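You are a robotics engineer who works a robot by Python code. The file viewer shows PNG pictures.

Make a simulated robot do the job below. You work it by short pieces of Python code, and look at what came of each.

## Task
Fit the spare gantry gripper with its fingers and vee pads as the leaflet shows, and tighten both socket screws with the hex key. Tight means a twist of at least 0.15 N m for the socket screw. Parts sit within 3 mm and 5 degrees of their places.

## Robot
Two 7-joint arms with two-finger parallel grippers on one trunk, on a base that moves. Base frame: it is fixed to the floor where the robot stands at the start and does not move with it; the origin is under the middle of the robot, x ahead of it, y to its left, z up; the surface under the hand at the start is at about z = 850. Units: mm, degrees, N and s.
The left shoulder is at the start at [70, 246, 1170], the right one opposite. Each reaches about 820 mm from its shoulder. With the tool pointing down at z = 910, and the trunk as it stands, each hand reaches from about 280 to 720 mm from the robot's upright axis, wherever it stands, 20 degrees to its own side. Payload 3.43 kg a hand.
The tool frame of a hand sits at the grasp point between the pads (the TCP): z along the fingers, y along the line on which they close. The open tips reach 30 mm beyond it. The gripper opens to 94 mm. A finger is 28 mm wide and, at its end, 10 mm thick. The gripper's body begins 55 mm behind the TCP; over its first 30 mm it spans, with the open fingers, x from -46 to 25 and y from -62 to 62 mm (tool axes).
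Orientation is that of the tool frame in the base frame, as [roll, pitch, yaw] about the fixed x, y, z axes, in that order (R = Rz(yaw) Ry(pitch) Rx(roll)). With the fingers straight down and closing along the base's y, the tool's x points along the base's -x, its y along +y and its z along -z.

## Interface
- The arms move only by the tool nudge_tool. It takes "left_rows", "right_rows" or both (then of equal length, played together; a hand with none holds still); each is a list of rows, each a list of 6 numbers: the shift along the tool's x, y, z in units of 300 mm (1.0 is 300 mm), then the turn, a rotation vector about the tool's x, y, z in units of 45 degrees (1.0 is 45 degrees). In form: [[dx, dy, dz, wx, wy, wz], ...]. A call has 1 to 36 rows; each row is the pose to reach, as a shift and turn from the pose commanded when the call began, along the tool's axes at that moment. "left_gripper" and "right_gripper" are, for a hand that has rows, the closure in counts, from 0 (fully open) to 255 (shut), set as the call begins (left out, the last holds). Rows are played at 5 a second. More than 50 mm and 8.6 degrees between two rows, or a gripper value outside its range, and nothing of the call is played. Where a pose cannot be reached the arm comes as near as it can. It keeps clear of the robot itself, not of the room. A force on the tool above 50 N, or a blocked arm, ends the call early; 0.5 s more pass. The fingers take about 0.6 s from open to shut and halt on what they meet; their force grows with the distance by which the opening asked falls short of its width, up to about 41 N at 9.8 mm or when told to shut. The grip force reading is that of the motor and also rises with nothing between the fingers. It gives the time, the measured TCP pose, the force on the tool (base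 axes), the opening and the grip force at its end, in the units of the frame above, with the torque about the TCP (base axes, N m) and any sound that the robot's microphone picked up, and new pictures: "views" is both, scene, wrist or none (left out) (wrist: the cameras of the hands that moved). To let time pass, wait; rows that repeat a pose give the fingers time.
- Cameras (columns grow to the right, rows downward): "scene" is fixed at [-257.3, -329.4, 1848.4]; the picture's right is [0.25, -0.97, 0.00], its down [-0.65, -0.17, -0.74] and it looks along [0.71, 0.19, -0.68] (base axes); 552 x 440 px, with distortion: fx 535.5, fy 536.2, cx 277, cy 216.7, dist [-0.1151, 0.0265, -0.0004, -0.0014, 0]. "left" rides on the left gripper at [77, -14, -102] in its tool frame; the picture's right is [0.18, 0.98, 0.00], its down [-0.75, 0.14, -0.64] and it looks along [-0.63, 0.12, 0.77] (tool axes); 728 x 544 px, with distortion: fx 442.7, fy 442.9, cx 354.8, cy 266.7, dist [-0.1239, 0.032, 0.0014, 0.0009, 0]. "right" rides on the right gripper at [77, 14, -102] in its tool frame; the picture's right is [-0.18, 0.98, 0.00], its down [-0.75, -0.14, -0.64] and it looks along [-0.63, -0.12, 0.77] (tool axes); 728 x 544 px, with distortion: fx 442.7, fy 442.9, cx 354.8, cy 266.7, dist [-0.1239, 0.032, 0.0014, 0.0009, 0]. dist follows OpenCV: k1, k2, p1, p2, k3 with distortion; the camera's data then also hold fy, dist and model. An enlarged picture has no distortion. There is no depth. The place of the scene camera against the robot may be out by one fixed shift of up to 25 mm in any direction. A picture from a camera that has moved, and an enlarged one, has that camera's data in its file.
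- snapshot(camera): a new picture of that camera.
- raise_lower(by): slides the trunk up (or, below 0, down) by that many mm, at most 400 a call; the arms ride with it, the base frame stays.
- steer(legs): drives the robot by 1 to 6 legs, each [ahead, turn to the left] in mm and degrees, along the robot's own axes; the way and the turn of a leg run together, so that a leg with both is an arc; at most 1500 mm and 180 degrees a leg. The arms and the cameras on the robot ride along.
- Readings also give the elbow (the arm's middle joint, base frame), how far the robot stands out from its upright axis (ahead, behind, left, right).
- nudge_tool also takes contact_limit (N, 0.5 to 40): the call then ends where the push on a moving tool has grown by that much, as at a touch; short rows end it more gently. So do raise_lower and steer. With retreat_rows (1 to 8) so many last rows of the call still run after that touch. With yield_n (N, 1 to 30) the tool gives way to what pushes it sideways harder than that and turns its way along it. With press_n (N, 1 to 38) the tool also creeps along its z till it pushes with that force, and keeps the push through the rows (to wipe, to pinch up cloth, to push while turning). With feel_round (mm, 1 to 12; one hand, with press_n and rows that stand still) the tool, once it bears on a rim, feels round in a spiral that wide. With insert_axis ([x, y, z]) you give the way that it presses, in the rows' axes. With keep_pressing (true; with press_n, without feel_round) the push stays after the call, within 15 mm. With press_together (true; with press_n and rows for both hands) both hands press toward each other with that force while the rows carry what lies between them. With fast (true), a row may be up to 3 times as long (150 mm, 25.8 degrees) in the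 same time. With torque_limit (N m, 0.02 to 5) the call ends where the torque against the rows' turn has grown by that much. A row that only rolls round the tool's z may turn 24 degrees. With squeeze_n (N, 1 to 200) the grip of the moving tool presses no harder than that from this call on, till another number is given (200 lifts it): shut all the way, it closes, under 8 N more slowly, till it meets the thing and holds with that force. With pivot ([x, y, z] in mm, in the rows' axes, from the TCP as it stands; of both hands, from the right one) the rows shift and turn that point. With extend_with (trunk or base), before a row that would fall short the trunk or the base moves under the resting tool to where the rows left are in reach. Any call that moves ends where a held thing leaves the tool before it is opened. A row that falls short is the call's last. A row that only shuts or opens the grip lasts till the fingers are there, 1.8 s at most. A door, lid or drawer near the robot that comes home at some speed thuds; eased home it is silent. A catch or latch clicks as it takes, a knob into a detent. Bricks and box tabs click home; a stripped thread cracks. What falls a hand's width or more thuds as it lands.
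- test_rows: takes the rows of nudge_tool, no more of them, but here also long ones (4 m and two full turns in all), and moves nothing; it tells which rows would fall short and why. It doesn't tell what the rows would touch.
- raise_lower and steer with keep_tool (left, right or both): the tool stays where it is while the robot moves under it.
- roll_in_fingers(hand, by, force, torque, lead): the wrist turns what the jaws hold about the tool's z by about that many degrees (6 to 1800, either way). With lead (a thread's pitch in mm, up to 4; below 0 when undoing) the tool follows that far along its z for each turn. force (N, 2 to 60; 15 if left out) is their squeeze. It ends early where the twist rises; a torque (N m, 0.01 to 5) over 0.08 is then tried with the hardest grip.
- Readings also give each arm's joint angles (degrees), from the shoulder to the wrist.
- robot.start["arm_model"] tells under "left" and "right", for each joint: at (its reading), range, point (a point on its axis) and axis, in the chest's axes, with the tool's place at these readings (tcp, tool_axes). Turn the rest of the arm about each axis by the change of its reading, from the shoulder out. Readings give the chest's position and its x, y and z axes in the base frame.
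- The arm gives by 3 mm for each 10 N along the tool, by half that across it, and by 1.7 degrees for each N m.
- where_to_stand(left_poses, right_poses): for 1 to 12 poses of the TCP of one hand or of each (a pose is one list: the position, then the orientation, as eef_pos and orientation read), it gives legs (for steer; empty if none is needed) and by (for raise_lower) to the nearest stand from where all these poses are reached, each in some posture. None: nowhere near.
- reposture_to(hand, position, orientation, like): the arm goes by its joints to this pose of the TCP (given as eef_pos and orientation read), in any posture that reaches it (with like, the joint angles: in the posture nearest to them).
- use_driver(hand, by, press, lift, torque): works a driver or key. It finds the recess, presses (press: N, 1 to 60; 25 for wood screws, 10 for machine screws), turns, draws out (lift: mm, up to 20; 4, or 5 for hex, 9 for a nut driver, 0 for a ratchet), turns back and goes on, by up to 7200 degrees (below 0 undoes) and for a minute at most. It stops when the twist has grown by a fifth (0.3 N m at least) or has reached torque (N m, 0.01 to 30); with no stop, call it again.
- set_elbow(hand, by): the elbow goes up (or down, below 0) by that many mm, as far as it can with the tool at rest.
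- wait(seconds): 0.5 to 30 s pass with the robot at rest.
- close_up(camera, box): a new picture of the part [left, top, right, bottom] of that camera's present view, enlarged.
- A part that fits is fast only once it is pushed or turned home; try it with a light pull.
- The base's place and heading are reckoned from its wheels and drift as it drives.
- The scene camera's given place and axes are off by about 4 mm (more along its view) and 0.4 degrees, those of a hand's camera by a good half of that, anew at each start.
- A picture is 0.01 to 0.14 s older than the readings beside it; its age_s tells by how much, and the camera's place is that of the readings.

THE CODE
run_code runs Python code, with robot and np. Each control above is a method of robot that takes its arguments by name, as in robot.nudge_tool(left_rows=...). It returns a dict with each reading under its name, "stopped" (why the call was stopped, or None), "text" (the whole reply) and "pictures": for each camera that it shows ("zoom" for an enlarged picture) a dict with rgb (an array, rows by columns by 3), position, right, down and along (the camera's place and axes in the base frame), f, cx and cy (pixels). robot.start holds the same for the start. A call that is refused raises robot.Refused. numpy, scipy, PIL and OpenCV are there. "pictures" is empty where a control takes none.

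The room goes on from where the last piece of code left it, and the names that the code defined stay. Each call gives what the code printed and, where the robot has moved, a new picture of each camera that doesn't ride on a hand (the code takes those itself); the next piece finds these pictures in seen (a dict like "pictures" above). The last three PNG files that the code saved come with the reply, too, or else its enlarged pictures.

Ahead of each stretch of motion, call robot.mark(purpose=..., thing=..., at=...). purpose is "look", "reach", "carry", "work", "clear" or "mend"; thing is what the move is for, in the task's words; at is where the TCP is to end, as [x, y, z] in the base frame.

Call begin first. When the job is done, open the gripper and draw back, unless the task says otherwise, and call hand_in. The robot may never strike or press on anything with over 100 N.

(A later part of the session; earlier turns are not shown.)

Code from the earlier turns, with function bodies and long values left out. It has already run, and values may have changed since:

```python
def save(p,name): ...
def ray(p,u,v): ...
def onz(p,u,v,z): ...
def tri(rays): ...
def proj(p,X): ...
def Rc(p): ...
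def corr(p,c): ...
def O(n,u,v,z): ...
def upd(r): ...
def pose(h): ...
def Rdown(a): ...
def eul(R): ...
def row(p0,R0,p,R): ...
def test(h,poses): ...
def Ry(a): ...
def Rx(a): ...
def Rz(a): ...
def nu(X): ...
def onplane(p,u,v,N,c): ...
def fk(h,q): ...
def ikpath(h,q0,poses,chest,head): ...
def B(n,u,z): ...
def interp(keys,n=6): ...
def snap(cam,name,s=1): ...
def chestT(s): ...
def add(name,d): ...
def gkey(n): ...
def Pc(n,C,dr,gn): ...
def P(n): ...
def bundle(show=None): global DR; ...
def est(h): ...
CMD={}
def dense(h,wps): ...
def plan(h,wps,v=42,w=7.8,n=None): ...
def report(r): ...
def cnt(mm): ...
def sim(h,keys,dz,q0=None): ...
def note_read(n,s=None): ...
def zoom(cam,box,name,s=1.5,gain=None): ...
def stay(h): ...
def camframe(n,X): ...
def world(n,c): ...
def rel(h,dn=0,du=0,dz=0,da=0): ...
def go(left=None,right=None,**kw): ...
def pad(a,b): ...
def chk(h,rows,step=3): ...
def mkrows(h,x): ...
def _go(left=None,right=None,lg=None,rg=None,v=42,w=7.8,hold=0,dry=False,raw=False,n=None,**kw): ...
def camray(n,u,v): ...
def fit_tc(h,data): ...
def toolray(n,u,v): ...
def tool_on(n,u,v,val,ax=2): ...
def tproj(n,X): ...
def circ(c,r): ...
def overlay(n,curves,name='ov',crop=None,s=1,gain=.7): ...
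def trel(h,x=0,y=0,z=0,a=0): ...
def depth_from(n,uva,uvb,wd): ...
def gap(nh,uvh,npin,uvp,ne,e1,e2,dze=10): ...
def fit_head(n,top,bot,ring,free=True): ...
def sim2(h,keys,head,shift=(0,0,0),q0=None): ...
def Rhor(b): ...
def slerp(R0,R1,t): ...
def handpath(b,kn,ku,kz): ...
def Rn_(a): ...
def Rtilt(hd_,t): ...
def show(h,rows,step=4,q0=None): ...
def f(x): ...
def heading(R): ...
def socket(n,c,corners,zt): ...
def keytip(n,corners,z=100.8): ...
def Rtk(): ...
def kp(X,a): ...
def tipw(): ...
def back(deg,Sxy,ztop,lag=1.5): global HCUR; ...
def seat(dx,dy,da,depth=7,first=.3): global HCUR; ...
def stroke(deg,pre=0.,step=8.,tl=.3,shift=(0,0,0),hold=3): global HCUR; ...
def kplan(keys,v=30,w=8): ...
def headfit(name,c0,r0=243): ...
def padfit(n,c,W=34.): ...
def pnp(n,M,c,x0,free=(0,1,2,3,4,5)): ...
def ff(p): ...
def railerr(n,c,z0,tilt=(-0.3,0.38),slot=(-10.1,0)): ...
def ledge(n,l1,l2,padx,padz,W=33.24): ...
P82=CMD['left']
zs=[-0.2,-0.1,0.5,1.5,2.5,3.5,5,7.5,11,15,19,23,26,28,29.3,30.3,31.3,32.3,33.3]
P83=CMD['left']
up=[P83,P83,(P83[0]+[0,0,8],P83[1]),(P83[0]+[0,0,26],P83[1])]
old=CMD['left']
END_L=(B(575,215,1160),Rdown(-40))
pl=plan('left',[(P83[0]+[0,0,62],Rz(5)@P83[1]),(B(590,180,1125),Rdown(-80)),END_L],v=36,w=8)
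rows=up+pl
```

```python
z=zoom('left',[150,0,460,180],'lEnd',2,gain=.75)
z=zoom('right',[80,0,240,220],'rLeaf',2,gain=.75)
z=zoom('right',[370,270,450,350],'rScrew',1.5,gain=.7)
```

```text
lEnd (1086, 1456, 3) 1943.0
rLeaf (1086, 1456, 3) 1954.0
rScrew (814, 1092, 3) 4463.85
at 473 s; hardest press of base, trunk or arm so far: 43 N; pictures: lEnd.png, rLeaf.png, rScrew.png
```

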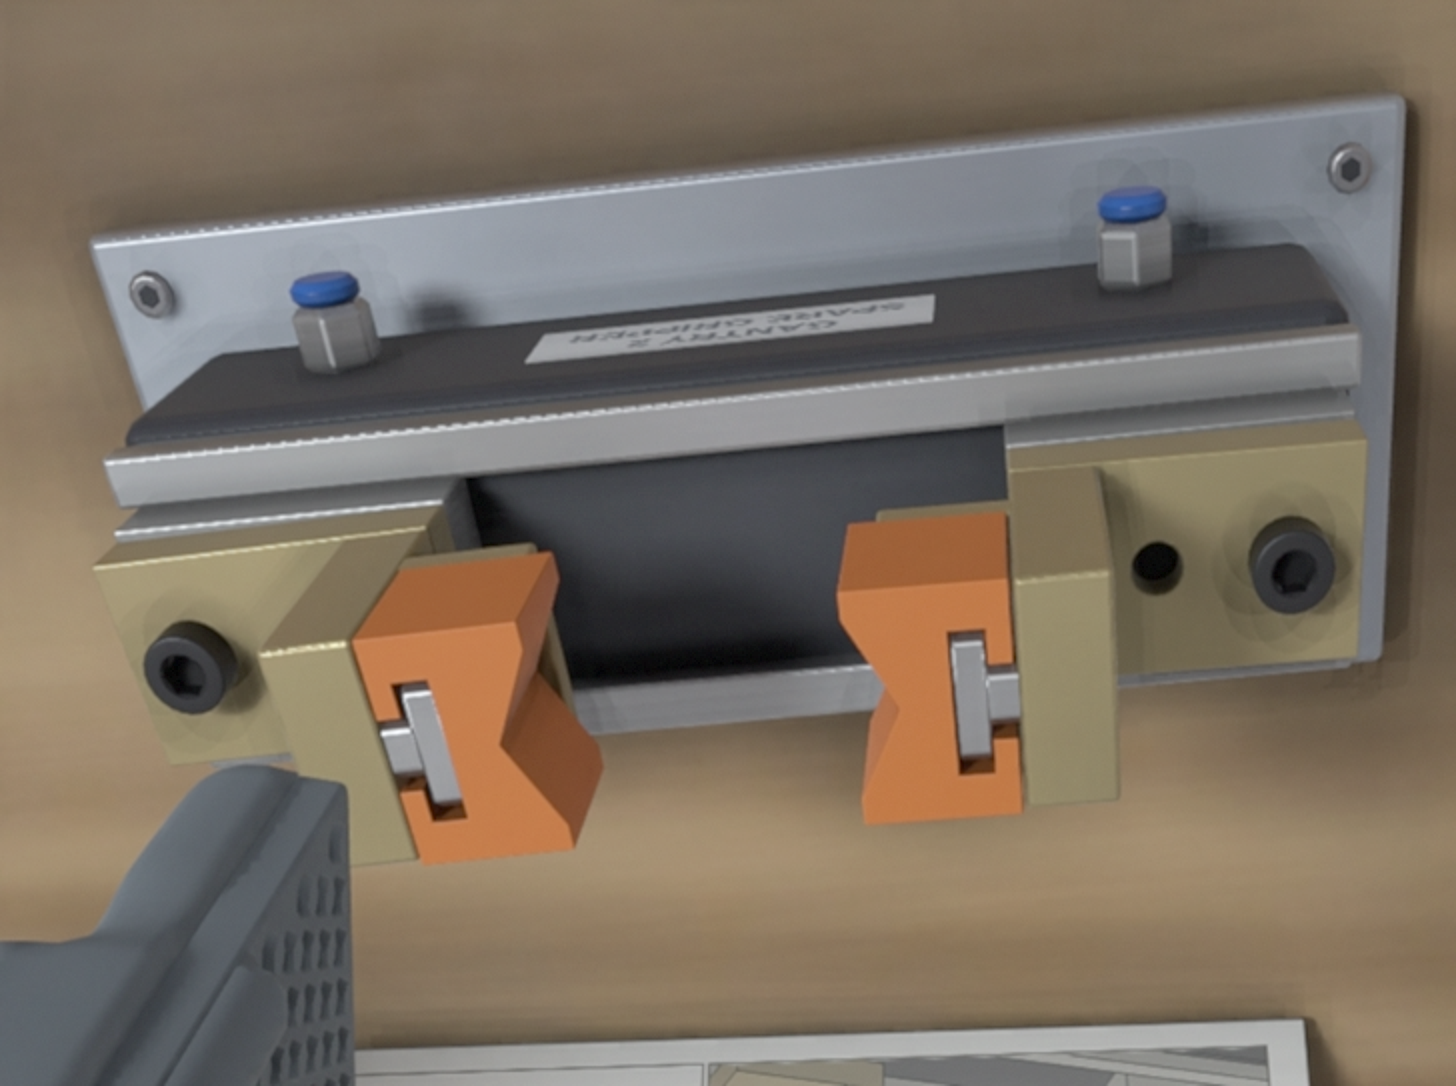

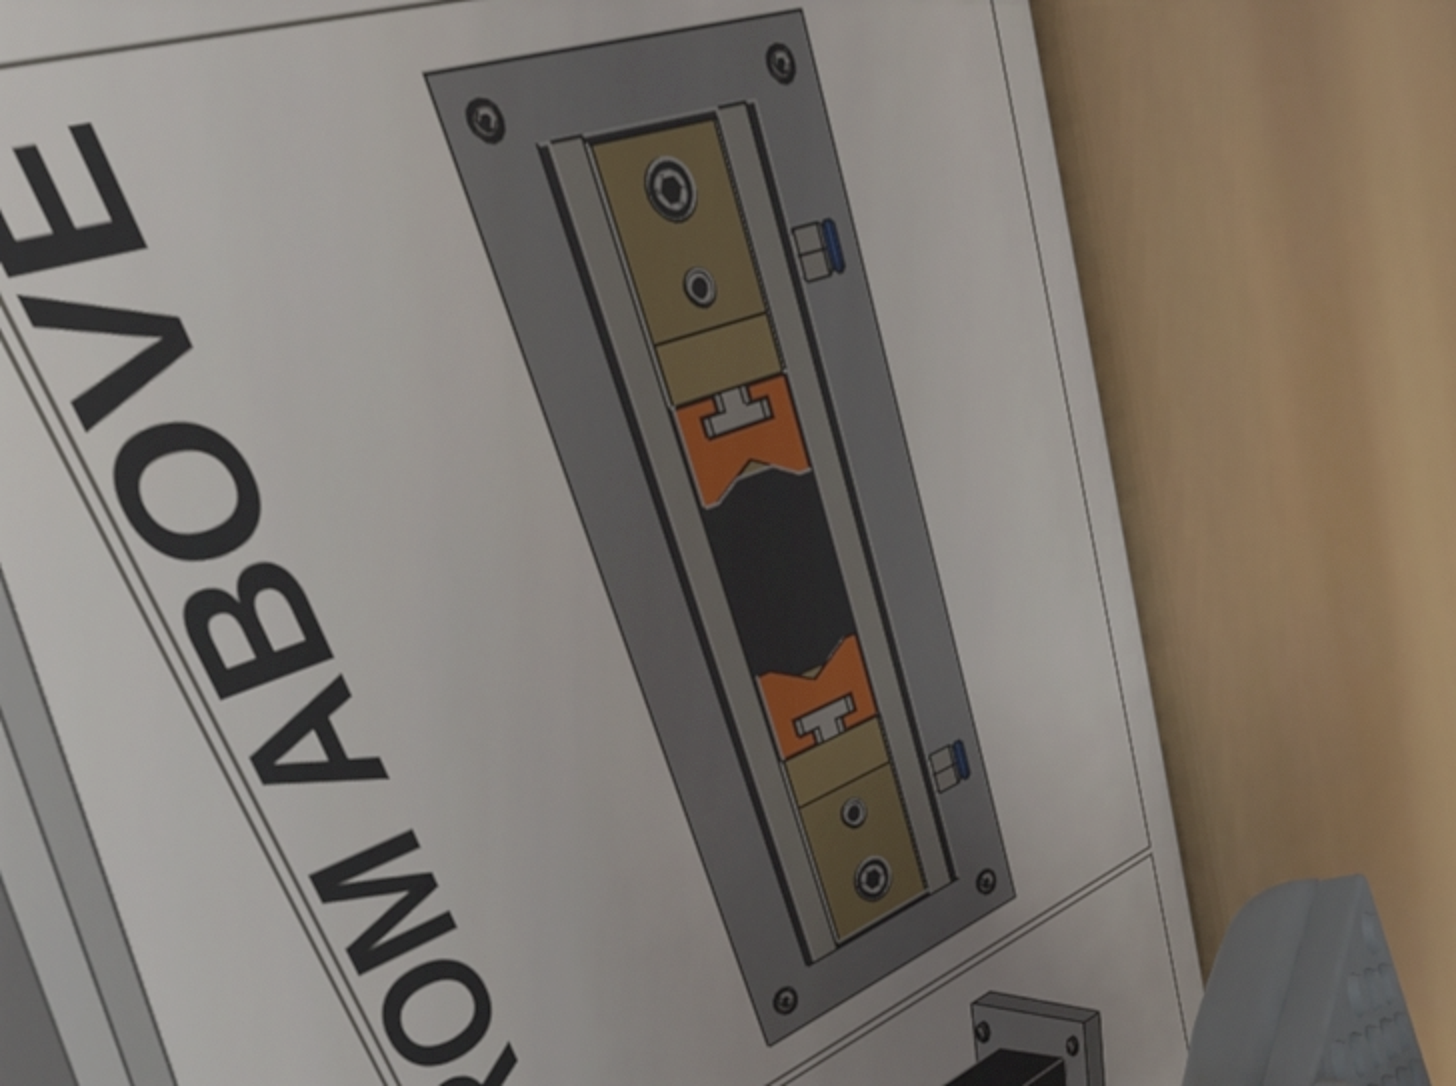

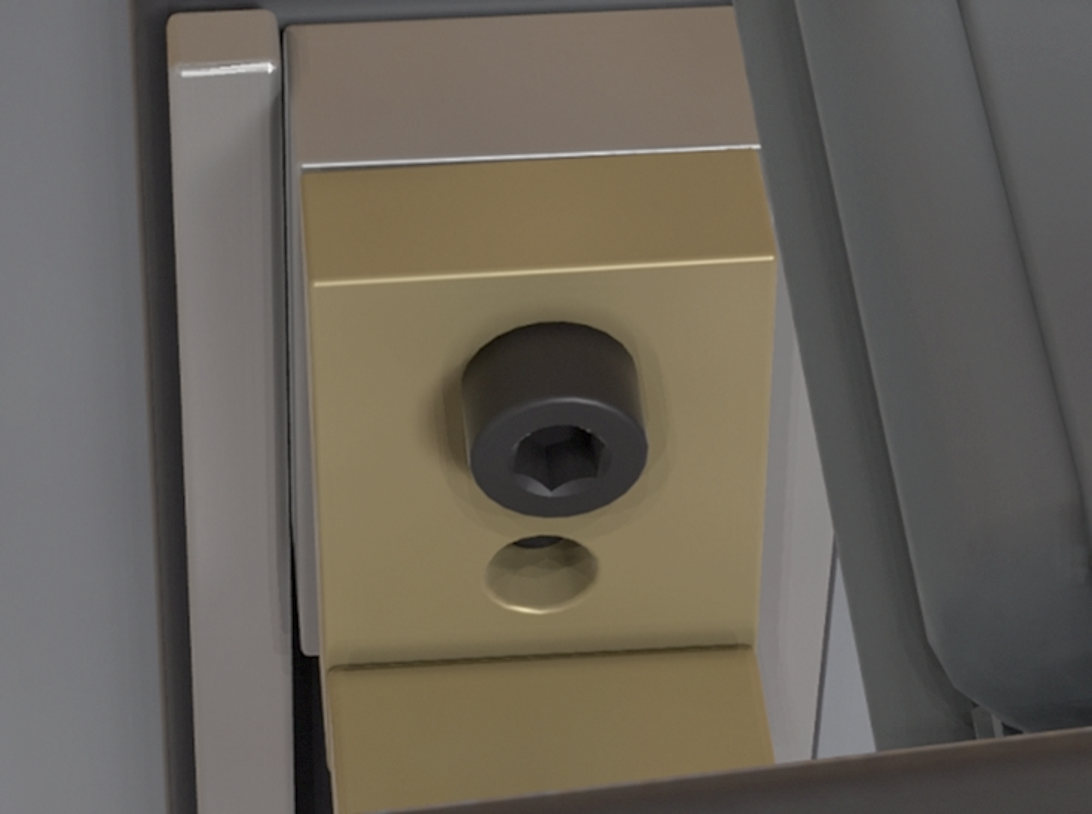

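Request:
hand_in()

```text
Handed in.
```

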